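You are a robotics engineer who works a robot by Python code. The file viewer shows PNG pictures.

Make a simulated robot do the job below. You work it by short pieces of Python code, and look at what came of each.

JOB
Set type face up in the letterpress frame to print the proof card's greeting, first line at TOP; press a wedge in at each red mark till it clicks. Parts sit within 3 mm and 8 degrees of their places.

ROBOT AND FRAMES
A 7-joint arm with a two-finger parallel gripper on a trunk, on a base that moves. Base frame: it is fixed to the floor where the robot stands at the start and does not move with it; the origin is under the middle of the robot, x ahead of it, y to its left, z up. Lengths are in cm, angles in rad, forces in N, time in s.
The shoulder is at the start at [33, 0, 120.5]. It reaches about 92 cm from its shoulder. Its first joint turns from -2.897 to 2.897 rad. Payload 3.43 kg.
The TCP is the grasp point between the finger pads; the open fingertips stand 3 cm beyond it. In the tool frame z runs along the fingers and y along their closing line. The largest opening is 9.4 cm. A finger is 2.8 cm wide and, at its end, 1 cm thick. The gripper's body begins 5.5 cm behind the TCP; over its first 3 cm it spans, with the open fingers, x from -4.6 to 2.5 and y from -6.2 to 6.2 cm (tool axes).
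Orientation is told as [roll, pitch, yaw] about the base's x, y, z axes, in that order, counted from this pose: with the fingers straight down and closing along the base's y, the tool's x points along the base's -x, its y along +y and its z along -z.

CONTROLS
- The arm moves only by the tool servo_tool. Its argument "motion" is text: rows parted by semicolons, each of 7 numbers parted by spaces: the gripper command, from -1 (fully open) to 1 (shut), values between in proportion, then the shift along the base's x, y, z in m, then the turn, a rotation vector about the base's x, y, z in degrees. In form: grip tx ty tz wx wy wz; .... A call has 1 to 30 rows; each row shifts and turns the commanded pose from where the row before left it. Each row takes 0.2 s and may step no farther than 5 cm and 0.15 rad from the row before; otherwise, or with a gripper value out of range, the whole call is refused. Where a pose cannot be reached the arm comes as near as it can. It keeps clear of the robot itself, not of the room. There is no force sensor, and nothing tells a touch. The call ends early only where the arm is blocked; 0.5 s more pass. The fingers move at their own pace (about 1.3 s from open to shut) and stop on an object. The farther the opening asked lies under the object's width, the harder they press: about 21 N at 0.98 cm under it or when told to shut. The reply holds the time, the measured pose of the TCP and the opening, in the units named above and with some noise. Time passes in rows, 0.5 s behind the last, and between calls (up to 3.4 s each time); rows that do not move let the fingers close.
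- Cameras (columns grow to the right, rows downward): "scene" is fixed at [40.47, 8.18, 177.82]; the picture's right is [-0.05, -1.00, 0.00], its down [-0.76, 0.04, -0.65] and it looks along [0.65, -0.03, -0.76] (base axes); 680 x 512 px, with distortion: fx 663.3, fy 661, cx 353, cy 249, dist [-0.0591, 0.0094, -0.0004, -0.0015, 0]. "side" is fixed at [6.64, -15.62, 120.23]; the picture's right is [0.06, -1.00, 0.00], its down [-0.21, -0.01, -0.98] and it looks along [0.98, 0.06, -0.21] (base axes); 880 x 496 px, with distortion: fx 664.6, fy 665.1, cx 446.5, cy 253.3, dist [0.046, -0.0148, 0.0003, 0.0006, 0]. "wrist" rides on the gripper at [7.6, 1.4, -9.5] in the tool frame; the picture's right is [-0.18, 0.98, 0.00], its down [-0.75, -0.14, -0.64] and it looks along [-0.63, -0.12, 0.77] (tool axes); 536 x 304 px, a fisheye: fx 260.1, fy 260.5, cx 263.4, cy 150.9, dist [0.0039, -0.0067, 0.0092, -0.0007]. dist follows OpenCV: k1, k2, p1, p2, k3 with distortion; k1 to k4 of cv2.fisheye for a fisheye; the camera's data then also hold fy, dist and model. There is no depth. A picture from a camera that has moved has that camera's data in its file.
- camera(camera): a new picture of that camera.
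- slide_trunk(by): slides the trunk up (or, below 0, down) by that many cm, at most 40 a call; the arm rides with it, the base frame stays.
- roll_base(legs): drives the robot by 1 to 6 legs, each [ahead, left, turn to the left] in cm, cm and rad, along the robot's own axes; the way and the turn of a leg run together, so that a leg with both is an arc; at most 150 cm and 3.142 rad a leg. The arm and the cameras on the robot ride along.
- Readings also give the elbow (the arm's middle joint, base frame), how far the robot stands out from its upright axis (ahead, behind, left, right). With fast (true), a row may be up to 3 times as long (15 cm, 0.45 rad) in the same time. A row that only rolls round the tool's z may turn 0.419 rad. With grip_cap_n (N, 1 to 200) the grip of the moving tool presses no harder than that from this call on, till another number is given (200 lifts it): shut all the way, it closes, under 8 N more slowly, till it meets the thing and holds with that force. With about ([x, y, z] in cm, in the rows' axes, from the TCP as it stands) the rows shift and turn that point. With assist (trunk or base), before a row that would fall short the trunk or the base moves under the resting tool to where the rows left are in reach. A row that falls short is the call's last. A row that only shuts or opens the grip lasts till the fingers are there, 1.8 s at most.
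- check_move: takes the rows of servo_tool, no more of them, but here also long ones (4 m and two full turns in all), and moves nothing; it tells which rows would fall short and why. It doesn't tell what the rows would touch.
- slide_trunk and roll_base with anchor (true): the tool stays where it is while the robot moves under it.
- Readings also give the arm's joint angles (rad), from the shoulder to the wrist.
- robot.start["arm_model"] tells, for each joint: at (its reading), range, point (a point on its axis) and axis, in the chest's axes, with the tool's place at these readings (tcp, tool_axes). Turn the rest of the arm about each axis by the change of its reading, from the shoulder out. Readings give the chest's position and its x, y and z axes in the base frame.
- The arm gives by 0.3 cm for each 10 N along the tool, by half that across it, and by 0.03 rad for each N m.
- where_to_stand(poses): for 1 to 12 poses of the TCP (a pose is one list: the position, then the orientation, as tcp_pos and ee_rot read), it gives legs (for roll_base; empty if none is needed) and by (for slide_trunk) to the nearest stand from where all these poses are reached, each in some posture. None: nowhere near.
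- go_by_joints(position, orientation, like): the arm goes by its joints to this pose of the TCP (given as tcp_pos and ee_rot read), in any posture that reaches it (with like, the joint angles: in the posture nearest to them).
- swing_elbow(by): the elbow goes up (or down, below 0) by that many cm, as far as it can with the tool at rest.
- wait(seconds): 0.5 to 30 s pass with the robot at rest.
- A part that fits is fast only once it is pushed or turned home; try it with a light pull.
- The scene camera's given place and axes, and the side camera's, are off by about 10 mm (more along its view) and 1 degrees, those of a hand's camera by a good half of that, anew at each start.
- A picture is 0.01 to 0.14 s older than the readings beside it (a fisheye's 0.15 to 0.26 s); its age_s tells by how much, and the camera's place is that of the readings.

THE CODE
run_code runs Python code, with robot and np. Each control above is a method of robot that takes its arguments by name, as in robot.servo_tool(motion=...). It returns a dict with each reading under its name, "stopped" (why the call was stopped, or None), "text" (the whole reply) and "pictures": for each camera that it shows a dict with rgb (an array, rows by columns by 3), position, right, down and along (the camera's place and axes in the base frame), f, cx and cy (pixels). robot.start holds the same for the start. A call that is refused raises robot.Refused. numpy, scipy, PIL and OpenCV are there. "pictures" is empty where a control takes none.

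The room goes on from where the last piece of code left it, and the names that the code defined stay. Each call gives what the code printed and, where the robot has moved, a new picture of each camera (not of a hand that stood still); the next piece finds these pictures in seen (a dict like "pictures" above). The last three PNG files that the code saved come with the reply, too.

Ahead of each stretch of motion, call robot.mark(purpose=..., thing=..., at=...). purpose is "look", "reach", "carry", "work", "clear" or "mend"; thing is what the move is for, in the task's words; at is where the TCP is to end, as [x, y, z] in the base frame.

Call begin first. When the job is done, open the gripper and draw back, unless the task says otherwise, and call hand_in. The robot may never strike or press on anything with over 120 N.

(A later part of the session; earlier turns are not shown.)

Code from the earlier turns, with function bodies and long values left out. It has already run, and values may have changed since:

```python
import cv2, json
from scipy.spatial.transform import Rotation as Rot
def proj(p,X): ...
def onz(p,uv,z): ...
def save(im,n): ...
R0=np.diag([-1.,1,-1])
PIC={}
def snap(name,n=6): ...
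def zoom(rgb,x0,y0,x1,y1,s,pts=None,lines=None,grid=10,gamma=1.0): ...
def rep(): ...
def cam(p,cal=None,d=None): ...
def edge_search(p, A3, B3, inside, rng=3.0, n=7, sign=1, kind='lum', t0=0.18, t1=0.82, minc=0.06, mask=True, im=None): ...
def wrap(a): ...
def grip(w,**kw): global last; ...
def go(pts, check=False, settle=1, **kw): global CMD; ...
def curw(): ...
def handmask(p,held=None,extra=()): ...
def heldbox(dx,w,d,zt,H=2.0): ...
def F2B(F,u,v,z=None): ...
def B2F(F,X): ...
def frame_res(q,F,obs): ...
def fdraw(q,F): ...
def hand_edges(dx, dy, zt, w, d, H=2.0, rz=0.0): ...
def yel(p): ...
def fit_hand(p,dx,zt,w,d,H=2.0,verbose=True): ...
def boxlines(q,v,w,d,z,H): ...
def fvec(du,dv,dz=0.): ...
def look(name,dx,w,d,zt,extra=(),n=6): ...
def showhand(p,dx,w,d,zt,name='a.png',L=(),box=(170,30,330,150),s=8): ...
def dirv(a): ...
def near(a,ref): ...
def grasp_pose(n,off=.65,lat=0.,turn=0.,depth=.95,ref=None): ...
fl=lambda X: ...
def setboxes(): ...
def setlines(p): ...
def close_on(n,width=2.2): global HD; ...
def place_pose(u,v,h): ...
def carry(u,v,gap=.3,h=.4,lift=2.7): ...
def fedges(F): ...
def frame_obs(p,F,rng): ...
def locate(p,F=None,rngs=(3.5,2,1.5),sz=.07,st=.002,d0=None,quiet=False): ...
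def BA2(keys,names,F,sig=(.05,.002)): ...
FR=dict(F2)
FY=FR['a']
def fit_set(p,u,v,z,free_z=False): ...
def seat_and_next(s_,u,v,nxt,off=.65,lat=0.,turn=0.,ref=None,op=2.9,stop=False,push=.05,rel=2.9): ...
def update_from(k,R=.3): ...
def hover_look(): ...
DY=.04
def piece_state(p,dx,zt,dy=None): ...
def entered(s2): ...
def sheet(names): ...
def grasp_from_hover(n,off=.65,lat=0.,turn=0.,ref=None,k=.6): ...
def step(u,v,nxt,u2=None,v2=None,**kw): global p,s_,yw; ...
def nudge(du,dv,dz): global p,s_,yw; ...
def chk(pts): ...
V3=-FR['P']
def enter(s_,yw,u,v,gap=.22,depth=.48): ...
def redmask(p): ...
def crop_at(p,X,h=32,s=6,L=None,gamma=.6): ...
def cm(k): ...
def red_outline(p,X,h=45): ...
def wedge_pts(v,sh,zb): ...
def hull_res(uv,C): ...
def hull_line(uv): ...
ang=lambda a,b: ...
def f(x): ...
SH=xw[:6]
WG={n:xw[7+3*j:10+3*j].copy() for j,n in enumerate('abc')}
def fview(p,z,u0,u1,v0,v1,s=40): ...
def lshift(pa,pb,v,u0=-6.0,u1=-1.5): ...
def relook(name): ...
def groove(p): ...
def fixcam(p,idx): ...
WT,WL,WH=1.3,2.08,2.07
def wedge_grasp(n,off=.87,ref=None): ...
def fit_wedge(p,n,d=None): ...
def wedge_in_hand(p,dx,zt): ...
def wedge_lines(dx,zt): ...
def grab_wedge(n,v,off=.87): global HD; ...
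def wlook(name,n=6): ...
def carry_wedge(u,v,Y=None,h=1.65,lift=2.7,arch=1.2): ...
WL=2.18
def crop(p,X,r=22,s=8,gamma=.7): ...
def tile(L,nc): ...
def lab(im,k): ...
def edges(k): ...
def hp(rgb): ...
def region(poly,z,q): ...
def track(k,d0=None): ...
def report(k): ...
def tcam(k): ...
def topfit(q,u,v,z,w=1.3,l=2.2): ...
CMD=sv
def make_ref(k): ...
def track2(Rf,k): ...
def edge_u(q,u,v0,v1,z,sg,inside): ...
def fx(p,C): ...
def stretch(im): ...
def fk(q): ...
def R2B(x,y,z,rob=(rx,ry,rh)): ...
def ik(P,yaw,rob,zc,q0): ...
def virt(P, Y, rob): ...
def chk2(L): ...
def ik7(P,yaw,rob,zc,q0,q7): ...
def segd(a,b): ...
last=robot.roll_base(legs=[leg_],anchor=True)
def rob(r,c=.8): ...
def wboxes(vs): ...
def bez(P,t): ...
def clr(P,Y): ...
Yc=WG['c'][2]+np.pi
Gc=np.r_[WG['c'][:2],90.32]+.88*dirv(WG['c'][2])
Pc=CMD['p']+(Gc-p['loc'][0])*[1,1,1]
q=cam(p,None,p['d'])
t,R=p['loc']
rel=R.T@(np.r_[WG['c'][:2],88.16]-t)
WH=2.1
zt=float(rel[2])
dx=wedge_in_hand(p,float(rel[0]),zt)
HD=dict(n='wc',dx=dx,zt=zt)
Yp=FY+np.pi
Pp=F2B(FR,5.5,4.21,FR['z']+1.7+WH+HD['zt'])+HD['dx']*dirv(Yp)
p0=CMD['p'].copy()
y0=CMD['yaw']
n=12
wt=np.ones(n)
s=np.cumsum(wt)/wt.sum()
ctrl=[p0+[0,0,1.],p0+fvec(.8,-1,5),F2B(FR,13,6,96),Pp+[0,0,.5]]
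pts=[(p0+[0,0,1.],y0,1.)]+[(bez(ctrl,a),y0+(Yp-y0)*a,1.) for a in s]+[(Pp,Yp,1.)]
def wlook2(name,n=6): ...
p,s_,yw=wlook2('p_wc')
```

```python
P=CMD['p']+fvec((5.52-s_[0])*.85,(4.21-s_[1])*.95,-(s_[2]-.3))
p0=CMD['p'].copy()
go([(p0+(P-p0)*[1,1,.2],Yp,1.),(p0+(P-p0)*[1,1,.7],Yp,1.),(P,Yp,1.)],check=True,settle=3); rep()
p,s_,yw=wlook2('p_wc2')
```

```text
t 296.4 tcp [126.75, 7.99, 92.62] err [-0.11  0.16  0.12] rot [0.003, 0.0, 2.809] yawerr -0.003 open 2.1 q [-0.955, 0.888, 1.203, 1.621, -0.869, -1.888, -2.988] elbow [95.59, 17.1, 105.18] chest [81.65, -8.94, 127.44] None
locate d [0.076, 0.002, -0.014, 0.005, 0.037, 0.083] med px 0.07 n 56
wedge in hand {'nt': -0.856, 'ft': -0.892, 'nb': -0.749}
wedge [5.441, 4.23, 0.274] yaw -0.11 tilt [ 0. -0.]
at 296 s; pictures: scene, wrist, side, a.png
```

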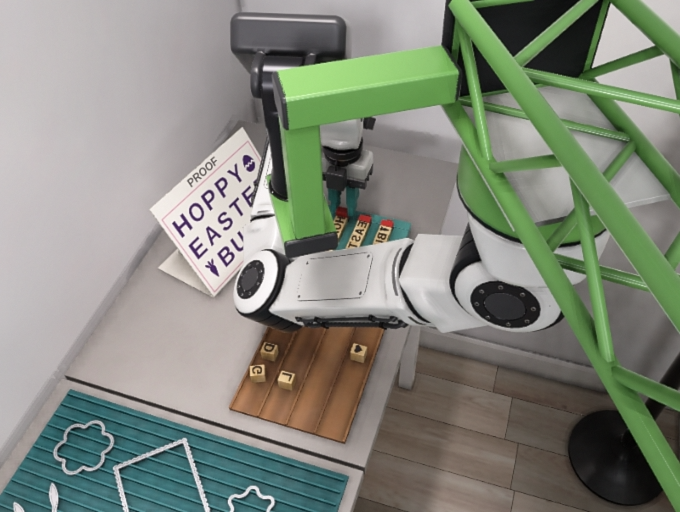

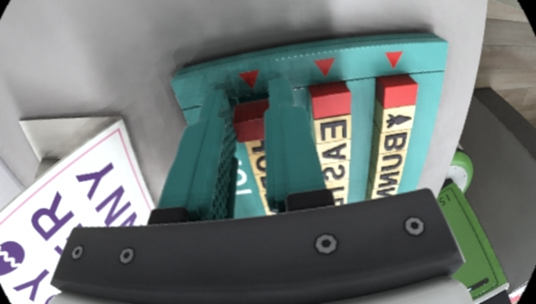

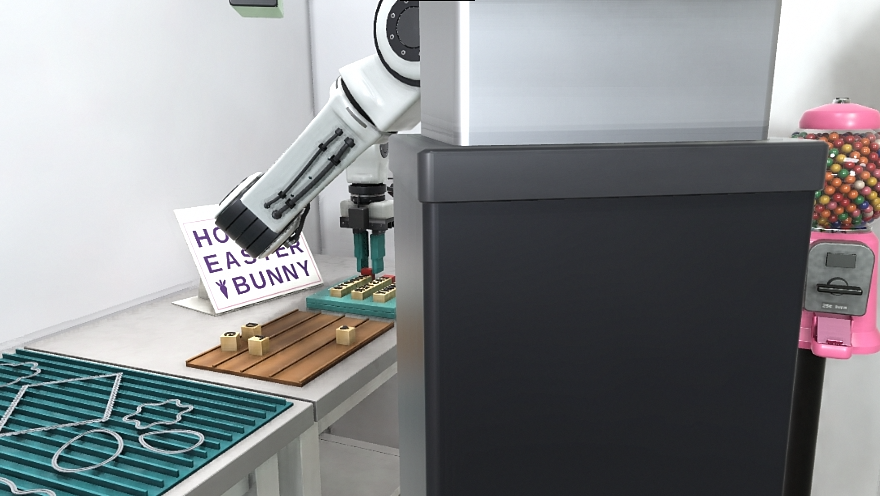

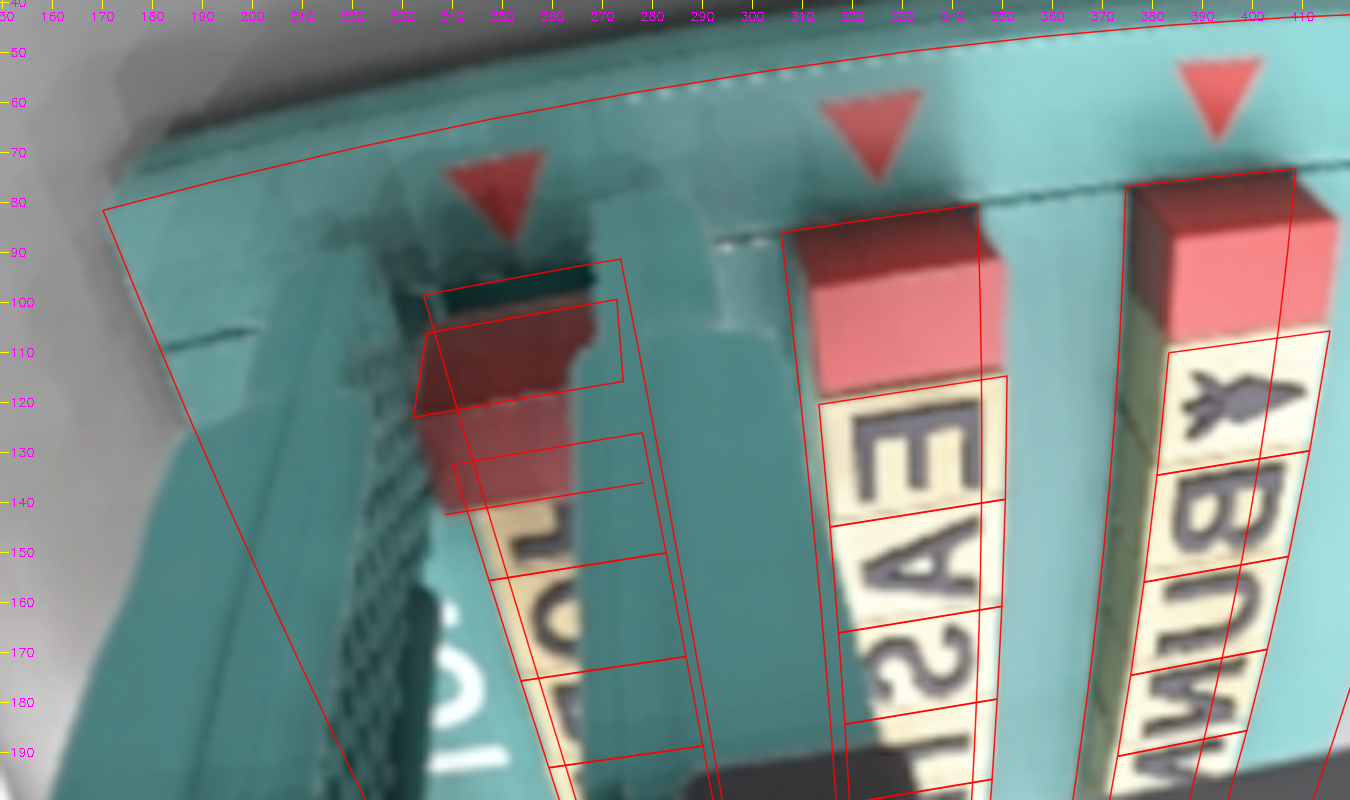

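```python
Pc=CMD['p']+fvec(.08,-.01,0); print(Pc)
robot.mark(purpose='work',thing='wedge',at=fl(np.r_[Pc[:2],91.6]))
go([(np.r_[Pc[:2],z],Yp,1.) for z in (92.35,92.05,91.85)],settle=1); rep()
p,s_,yw=wlook2('p_wc3'); RFc=make_ref('p_wc3'); print(len(RFc['X']))
if s_[2]<-.15:
    for i,zs in enumerate(((91.6,91.35),(91.1,90.9))):
        go([(np.r_[Pc[:2],z],Yp,1.) for z in zs],settle=1); snap('x%d'%i,4); s,t,q=track2(RFc,'x%d'%i)
        print(zs[-1],'read',last['tcp_pos'][2],'true z %.3f'%t[2],'wedge',np.round(s,3).tolist(),wedge_in_hand(PIC['x%d'%i],HD['dx'],HD['zt']))
    save(zoom(PIC['x1']['rgb'],200,70,430,170,6,None,None,gamma=.7),'b.png')
```

```text
[126.93   7.79  92.5 ]
t 297.7 tcp [126.77, 8.02, 91.88] err [-0.16  0.23  0.03] rot [0.003, 0.0, 2.809] yawerr -0.003 open 2.1 q [-0.956, 0.88, 1.208, 1.614, -0.857, -1.876, -2.981] elbow [96.11, 17.18, 104.79] chest [81.65, -8.94, 127.44] None
locate d [0.154, -0.042, 0.005, -0.009, 0.037, 0.049] med px 0.07 n 51
wedge in hand {'nt': -0.85, 'ft': -0.941, 'nb': -0.787}
wedge [5.534, 4.195, -0.427] yaw -0.14 tilt [ 0. -0.]
12089
wedge in hand {'nt': -0.846, 'ft': -0.894, 'nb': -0.897}
91.35 read 91.6 true z 91.638 wedge [5.529, 4.211, -0.691] -0.894
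wedge in hand {'nt': -0.847, 'ft': -0.904, 'nb': -0.955}
90.9 read 91.6 true z 91.575 wedge [5.535, 4.181, -0.754] -0.904
at 299 s; pictures: scene, wrist, side, a.png, b.png
```

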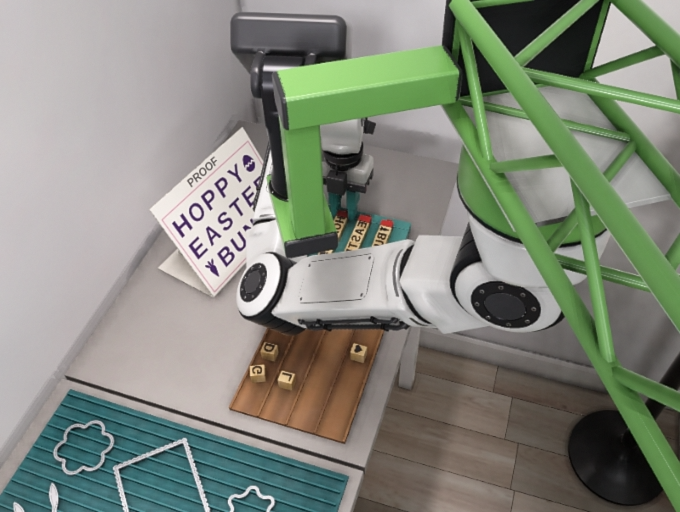

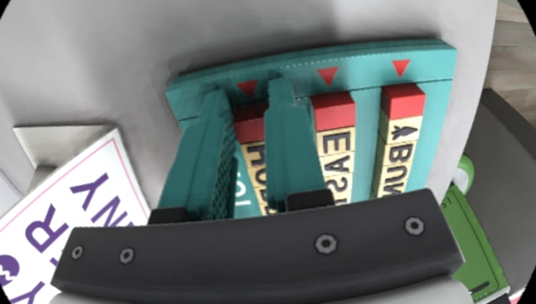

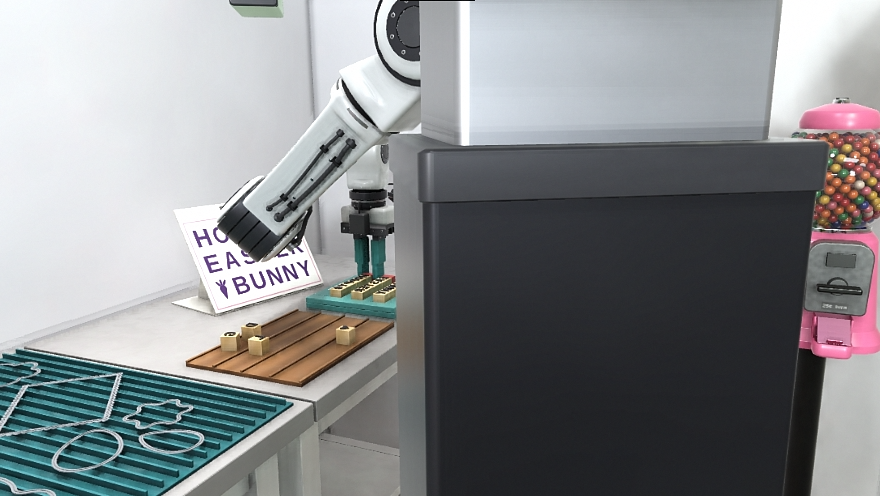

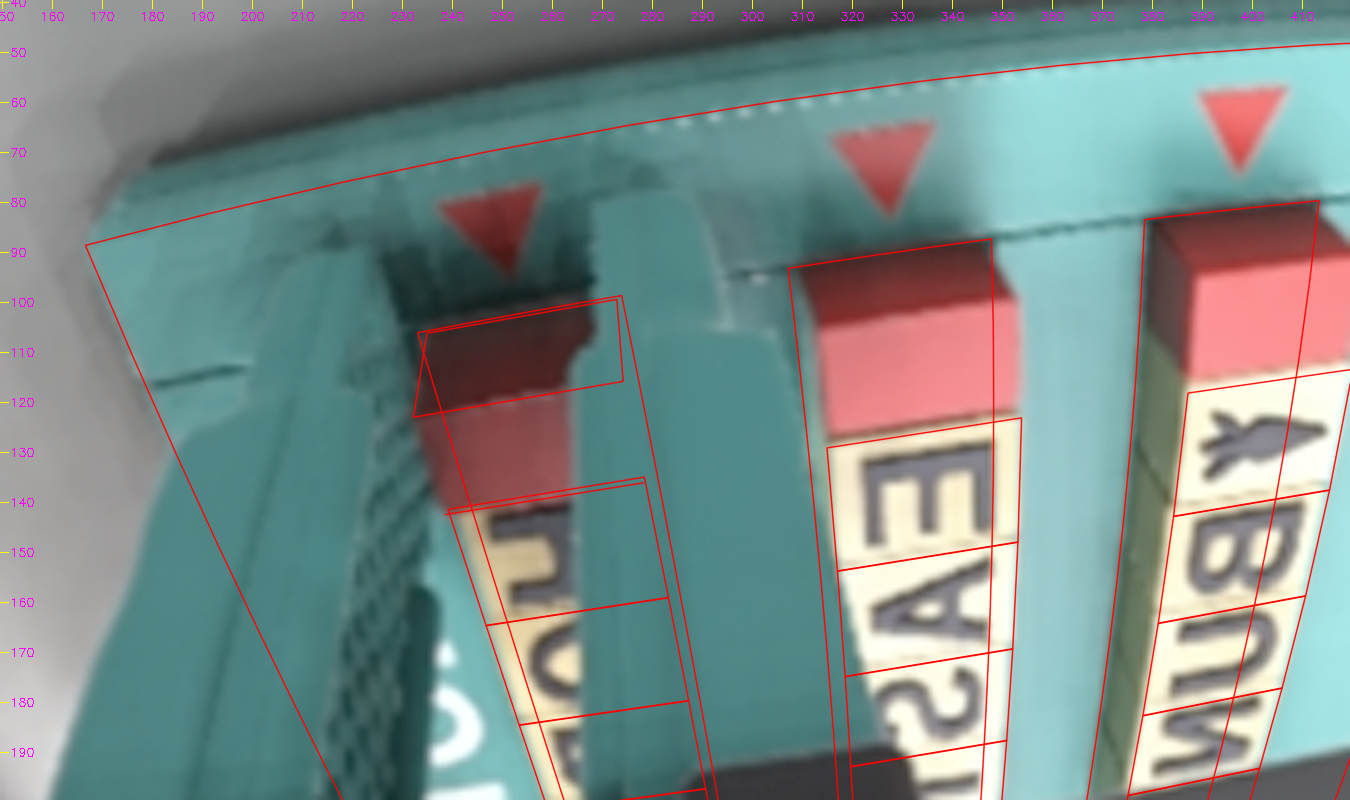

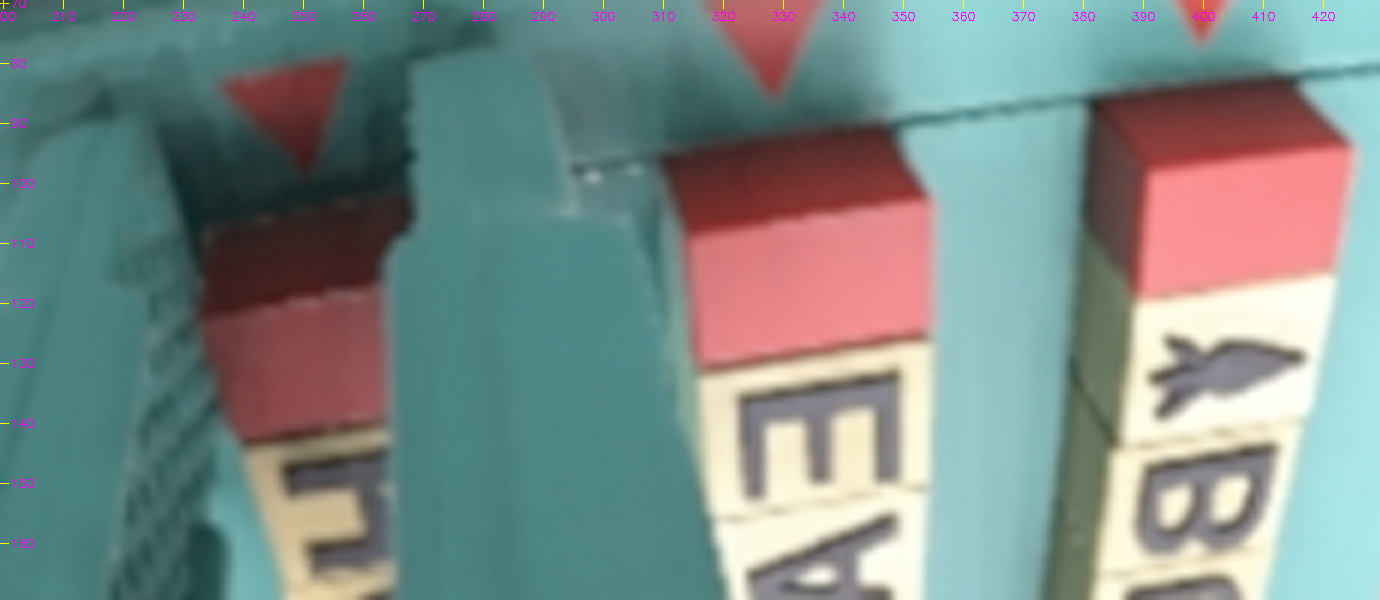

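```python
def edge_u2(q,u,v0,v1,z,inside,ch_,sg=1):
    f=q['rgb'].astype(float); im=(f[...,0]-(f[...,1]+f[...,2])/2)/255*2 if ch_=='red' else f[...,0]/255
    o=edge_search(q,F2B(FR,u,v0,z),F2B(FR,u,v1,z),F2B(FR,*inside,z)[None],3,15,sg,t0=0,t1=1,minc=.03,mask=False,im=im)
    X=np.array([B2F(FR,x) for x in onz(q,o,z)]); return round(float(np.median(X[:,0])),3)
def wedges_u(q,z=89.4):
    return {n:(edge_u2(q,6.2,v+.0,v+.85,z,(5.5,v),'R'),edge_u2(q,4.87,v+.0,v+.85,z,(5.5,v),'red')) for n,v in(('c',4.21),('b',0),('a',V3))}
for k in ('x0','x1'):
    q=track2(RFc,k)[2]
    for z in (89.34,89.44): print(k,z,wedges_u(q,z))
q=cam(PIC['base2'],None,PIC['base2']['d'])
for z in (89.34,89.44): print('from the other side',z,edge_u(q,6.18,V3-.9,V3+.2,z,1,(5.47,V3-.5)),edge_u(q,6.18,-.9,.2,z,1,(5.47,-.5)))
```

```text
x0 89.34 {'c': (6.133, 4.781), 'b': (6.191, 4.814), 'a': (6.192, 4.784)}
x0 89.44 {'c': (6.197, 4.856), 'b': (6.254, 4.889), 'a': (6.255, 4.859)}
x1 89.34 {'c': (6.175, 4.829), 'b': (6.186, 4.812), 'a': (6.191, 4.78)}
x1 89.44 {'c': (6.235, 4.903), 'b': (6.251, 4.887), 'a': (6.255, 4.857)}
from the other side 89.34 6.219 6.217
from the other side 89.44 6.173 6.173
at 299 s; pictures: none, as the robot has not moved
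```

```python
robot.mark(purpose='clear',thing='wedge',at=fl(F2B(FR,5.5,0,103)))
go([(np.r_[Pc[:2],z],Yp,w) for z,w in ((91.25,1.),(91.5,1.),(91.5,3.),(91.5,3.),(91.5,3.))],settle=1); rep(); snap('x2',8)
s,t,q=track2(RFc,'x2'); print(s,t); print(wedges_u(q,89.365))
for n_,v in(('c',4.21),('b',0),('a',V3)): print(n_,topfit(q,5.53,v,89.365))
save(zoom(PIC['x2']['rgb'],200,70,430,170,6,None,None,gamma=.7),'b.png')
```

```text
t 300.7 tcp [126.87, 7.98, 91.64] err [-0.06  0.19  0.14] rot [0.002, -0.004, 2.812] yawerr 0.000 open 3.0 q [-0.953, 0.873, 1.203, 1.604, -0.848, -1.874, -2.976] elbow [95.97, 16.93, 104.93] chest [81.65, -8.94, 127.44] None
[ 5.55  4.24 -0.73] [126.85   8.05  91.6 ]
{'c': (6.189, 4.848), 'b': (6.193, 4.836), 'a': (6.203, 4.794)}
c {'vm': (3.176, -5.3), 'up': (6.176, -1.7), 'vp': (5.294, -0.3), 'um': (4.844, -0.6)}
Traceback (most recent call last):
  File "code128", line 5, in <module>
    for n_,v in(('c',4.21),('b',0),('a',V3)): print(n_,topfit(q,5.53,v,89.365))
                                                       ~~~~~~^^^^^^^^^^^^^^^^^
  File "code96", line 10, in topfit
    if nm[0]=='v': k=np.polyfit(X[:,0]-u,X[:,1],1); out[nm]=(round(k[1],3),round(np.degrees(k[0]),1))
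                                ~^^^^^
IndexError: too many indices for array: array is 1-dimensional, but 2 were indexed
at 301 s; pictures: scene, wrist, side
```

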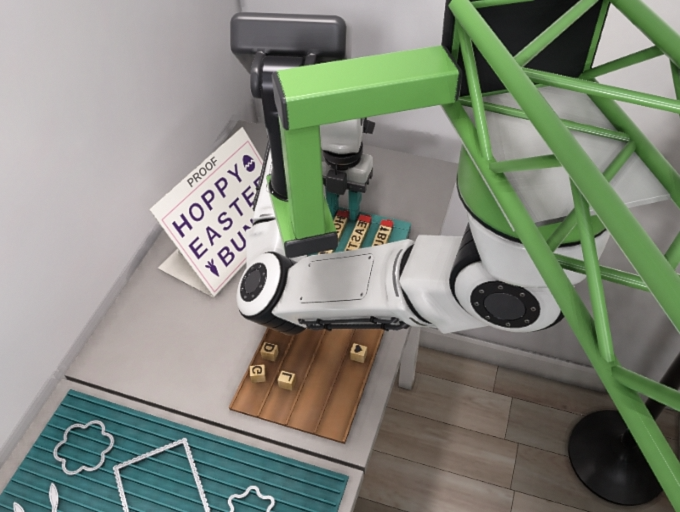

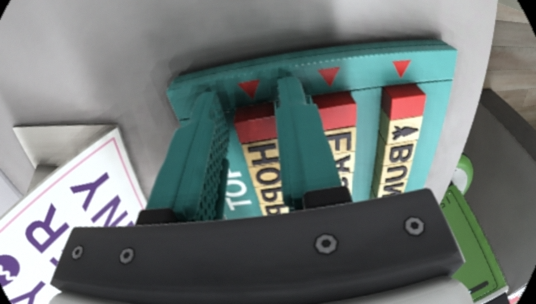

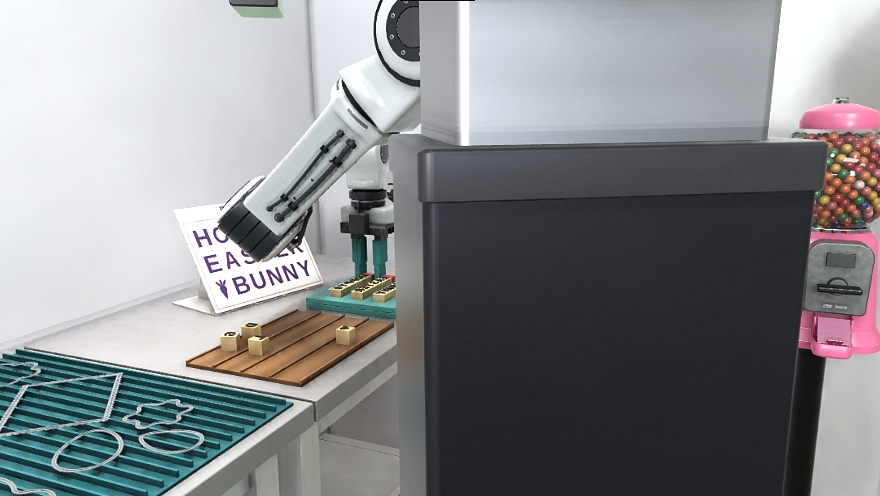

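```python
p0=CMD['p'].copy(); end=F2B(FR,5.0,-1.0,104)
pts=[(p0+[0,0,.6],Yp,3.05),(p0+[0,0,1.8],Yp,3.05),(p0+[0,0,3.2],Yp-.04,3.3)]
p1=pts[-1][0]
for a,w in((.22,5.),(.48,7.),(.74,8.6),(.92,9.4),(1,9.4)): pts.append((p1+(end-p1)*[a**1.4,a**1.4,a],Yp-.04-.42*a,w))
print(min(clr(P,Y) for P,Y,w in pts))
go(pts,check=True,settle=3); rep()
p=snap('final',8); p['mask']=handmask(p,None,setboxes()+wboxes((4.21,0,V3))); locate(p)
q=cam(p,None,p['d']); print(wedges_u(q,89.365))
us=np.linspace(-9,9,900); vs=np.linspace(9.5,-9,925); U_,V_=np.meshgrid(us,vs)
X=F2B(FR,0,0,89.4)+U_.reshape(-1,1)*fvec(1,0,0)+V_.reshape(-1,1)*fvec(0,1,0); uv=proj(q,X).astype(np.float32).reshape(925,900,2)
tv=cv2.remap(p['rgb'],uv[...,0],uv[...,1],cv2.INTER_CUBIC); save(np.hstack([tv,tv[:,::-1]]),'a.png')
```

```text
7.766420310539943
t 303.0 tcp [123.68, 3.81, 104.1] err [-0.09  0.3   0.1 ] rot [0.0, -0.001, 2.351] yawerr -0.001 open 9.34 q [-0.963, 1.236, 1.339, 1.822, -1.292, -1.868, -2.894] elbow [98.08, 22.51, 116.02] chest [81.71, -8.84, 127.35] None
locate d [0.029, 0.018, 0.017, 0.019, 0.177, 0.14] med px 0.18 n 112
{'c': (6.164, 4.759), 'b': (6.143, 4.742), 'a': (6.134, 4.707)}
at 303 s; pictures: scene, wrist, side, a.png
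```

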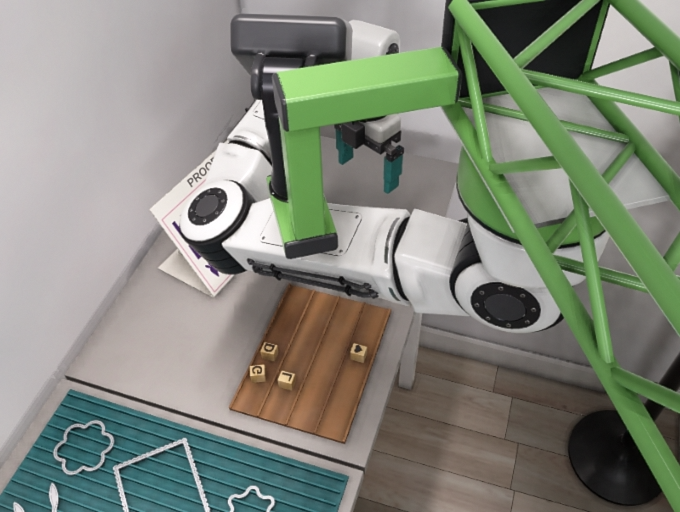

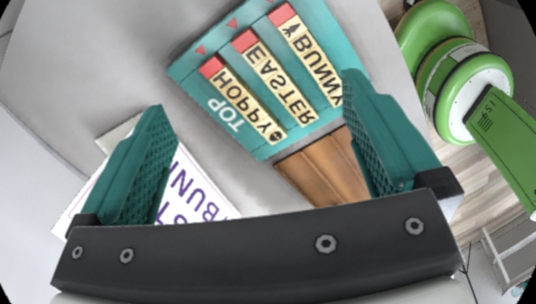

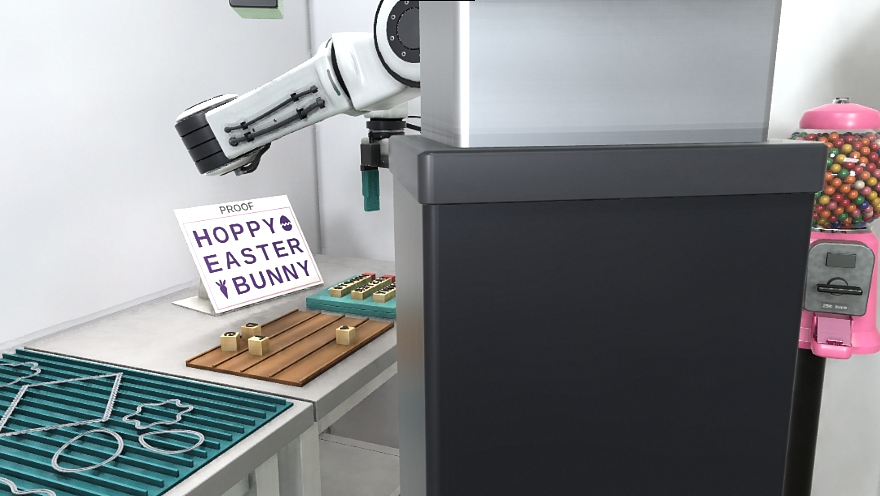

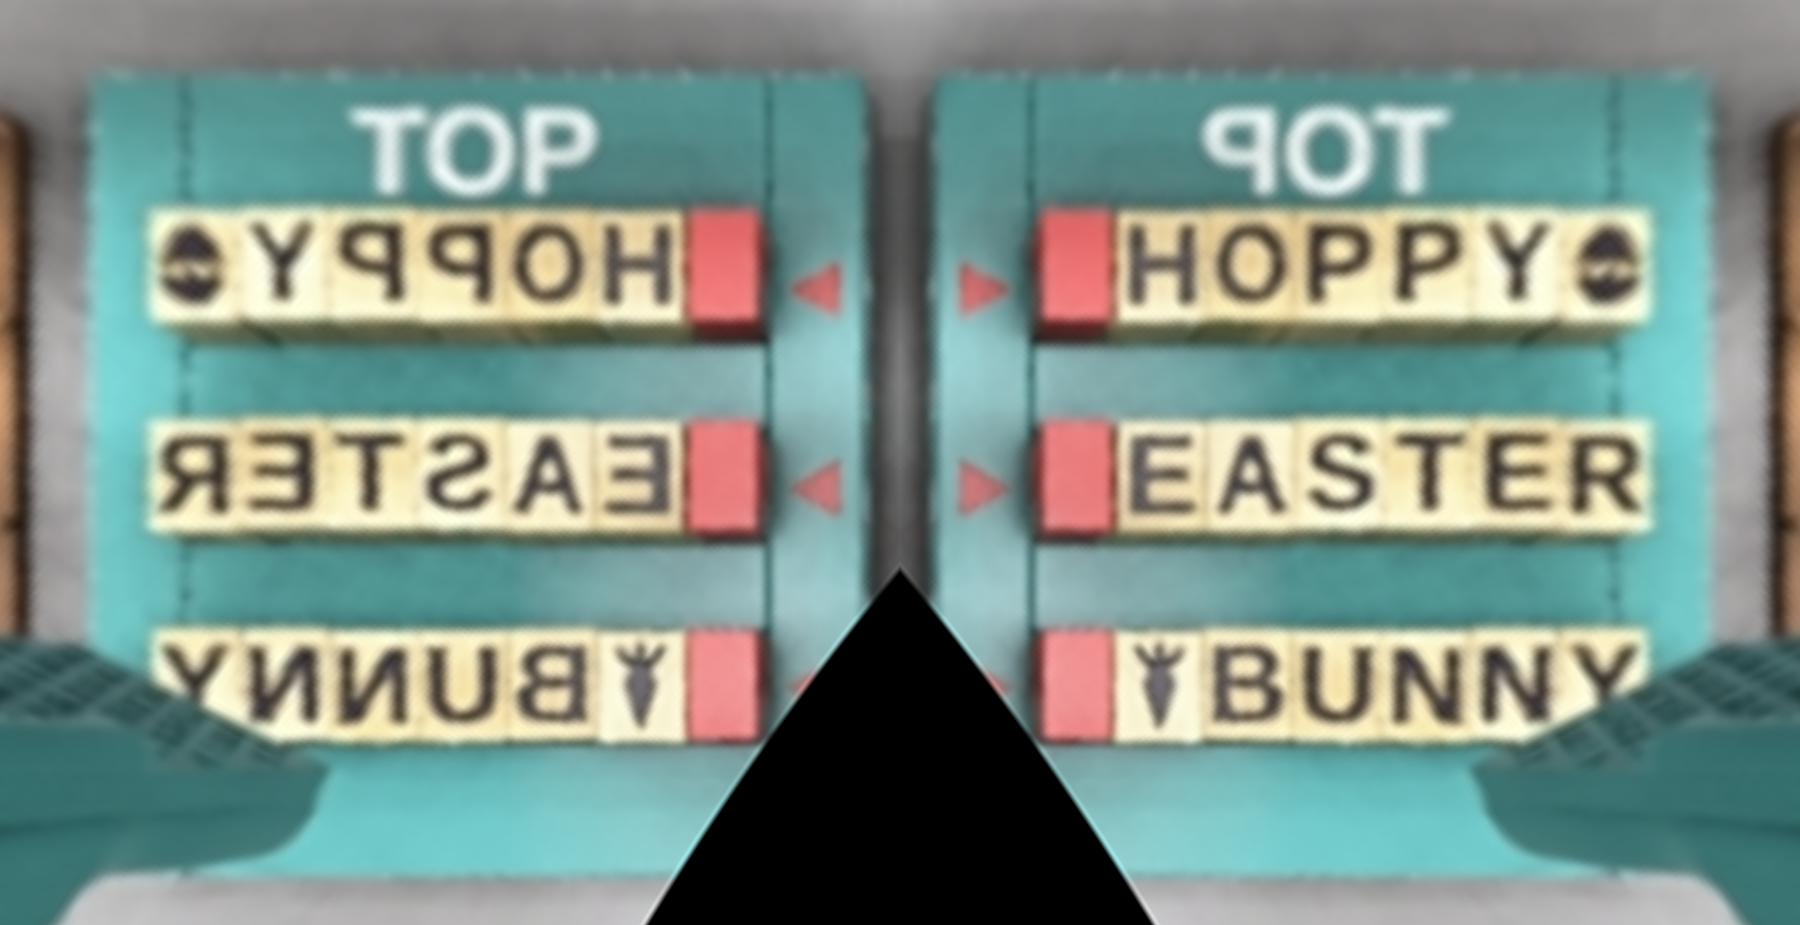

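Request:
hand_in()

```text
Handed in.
```

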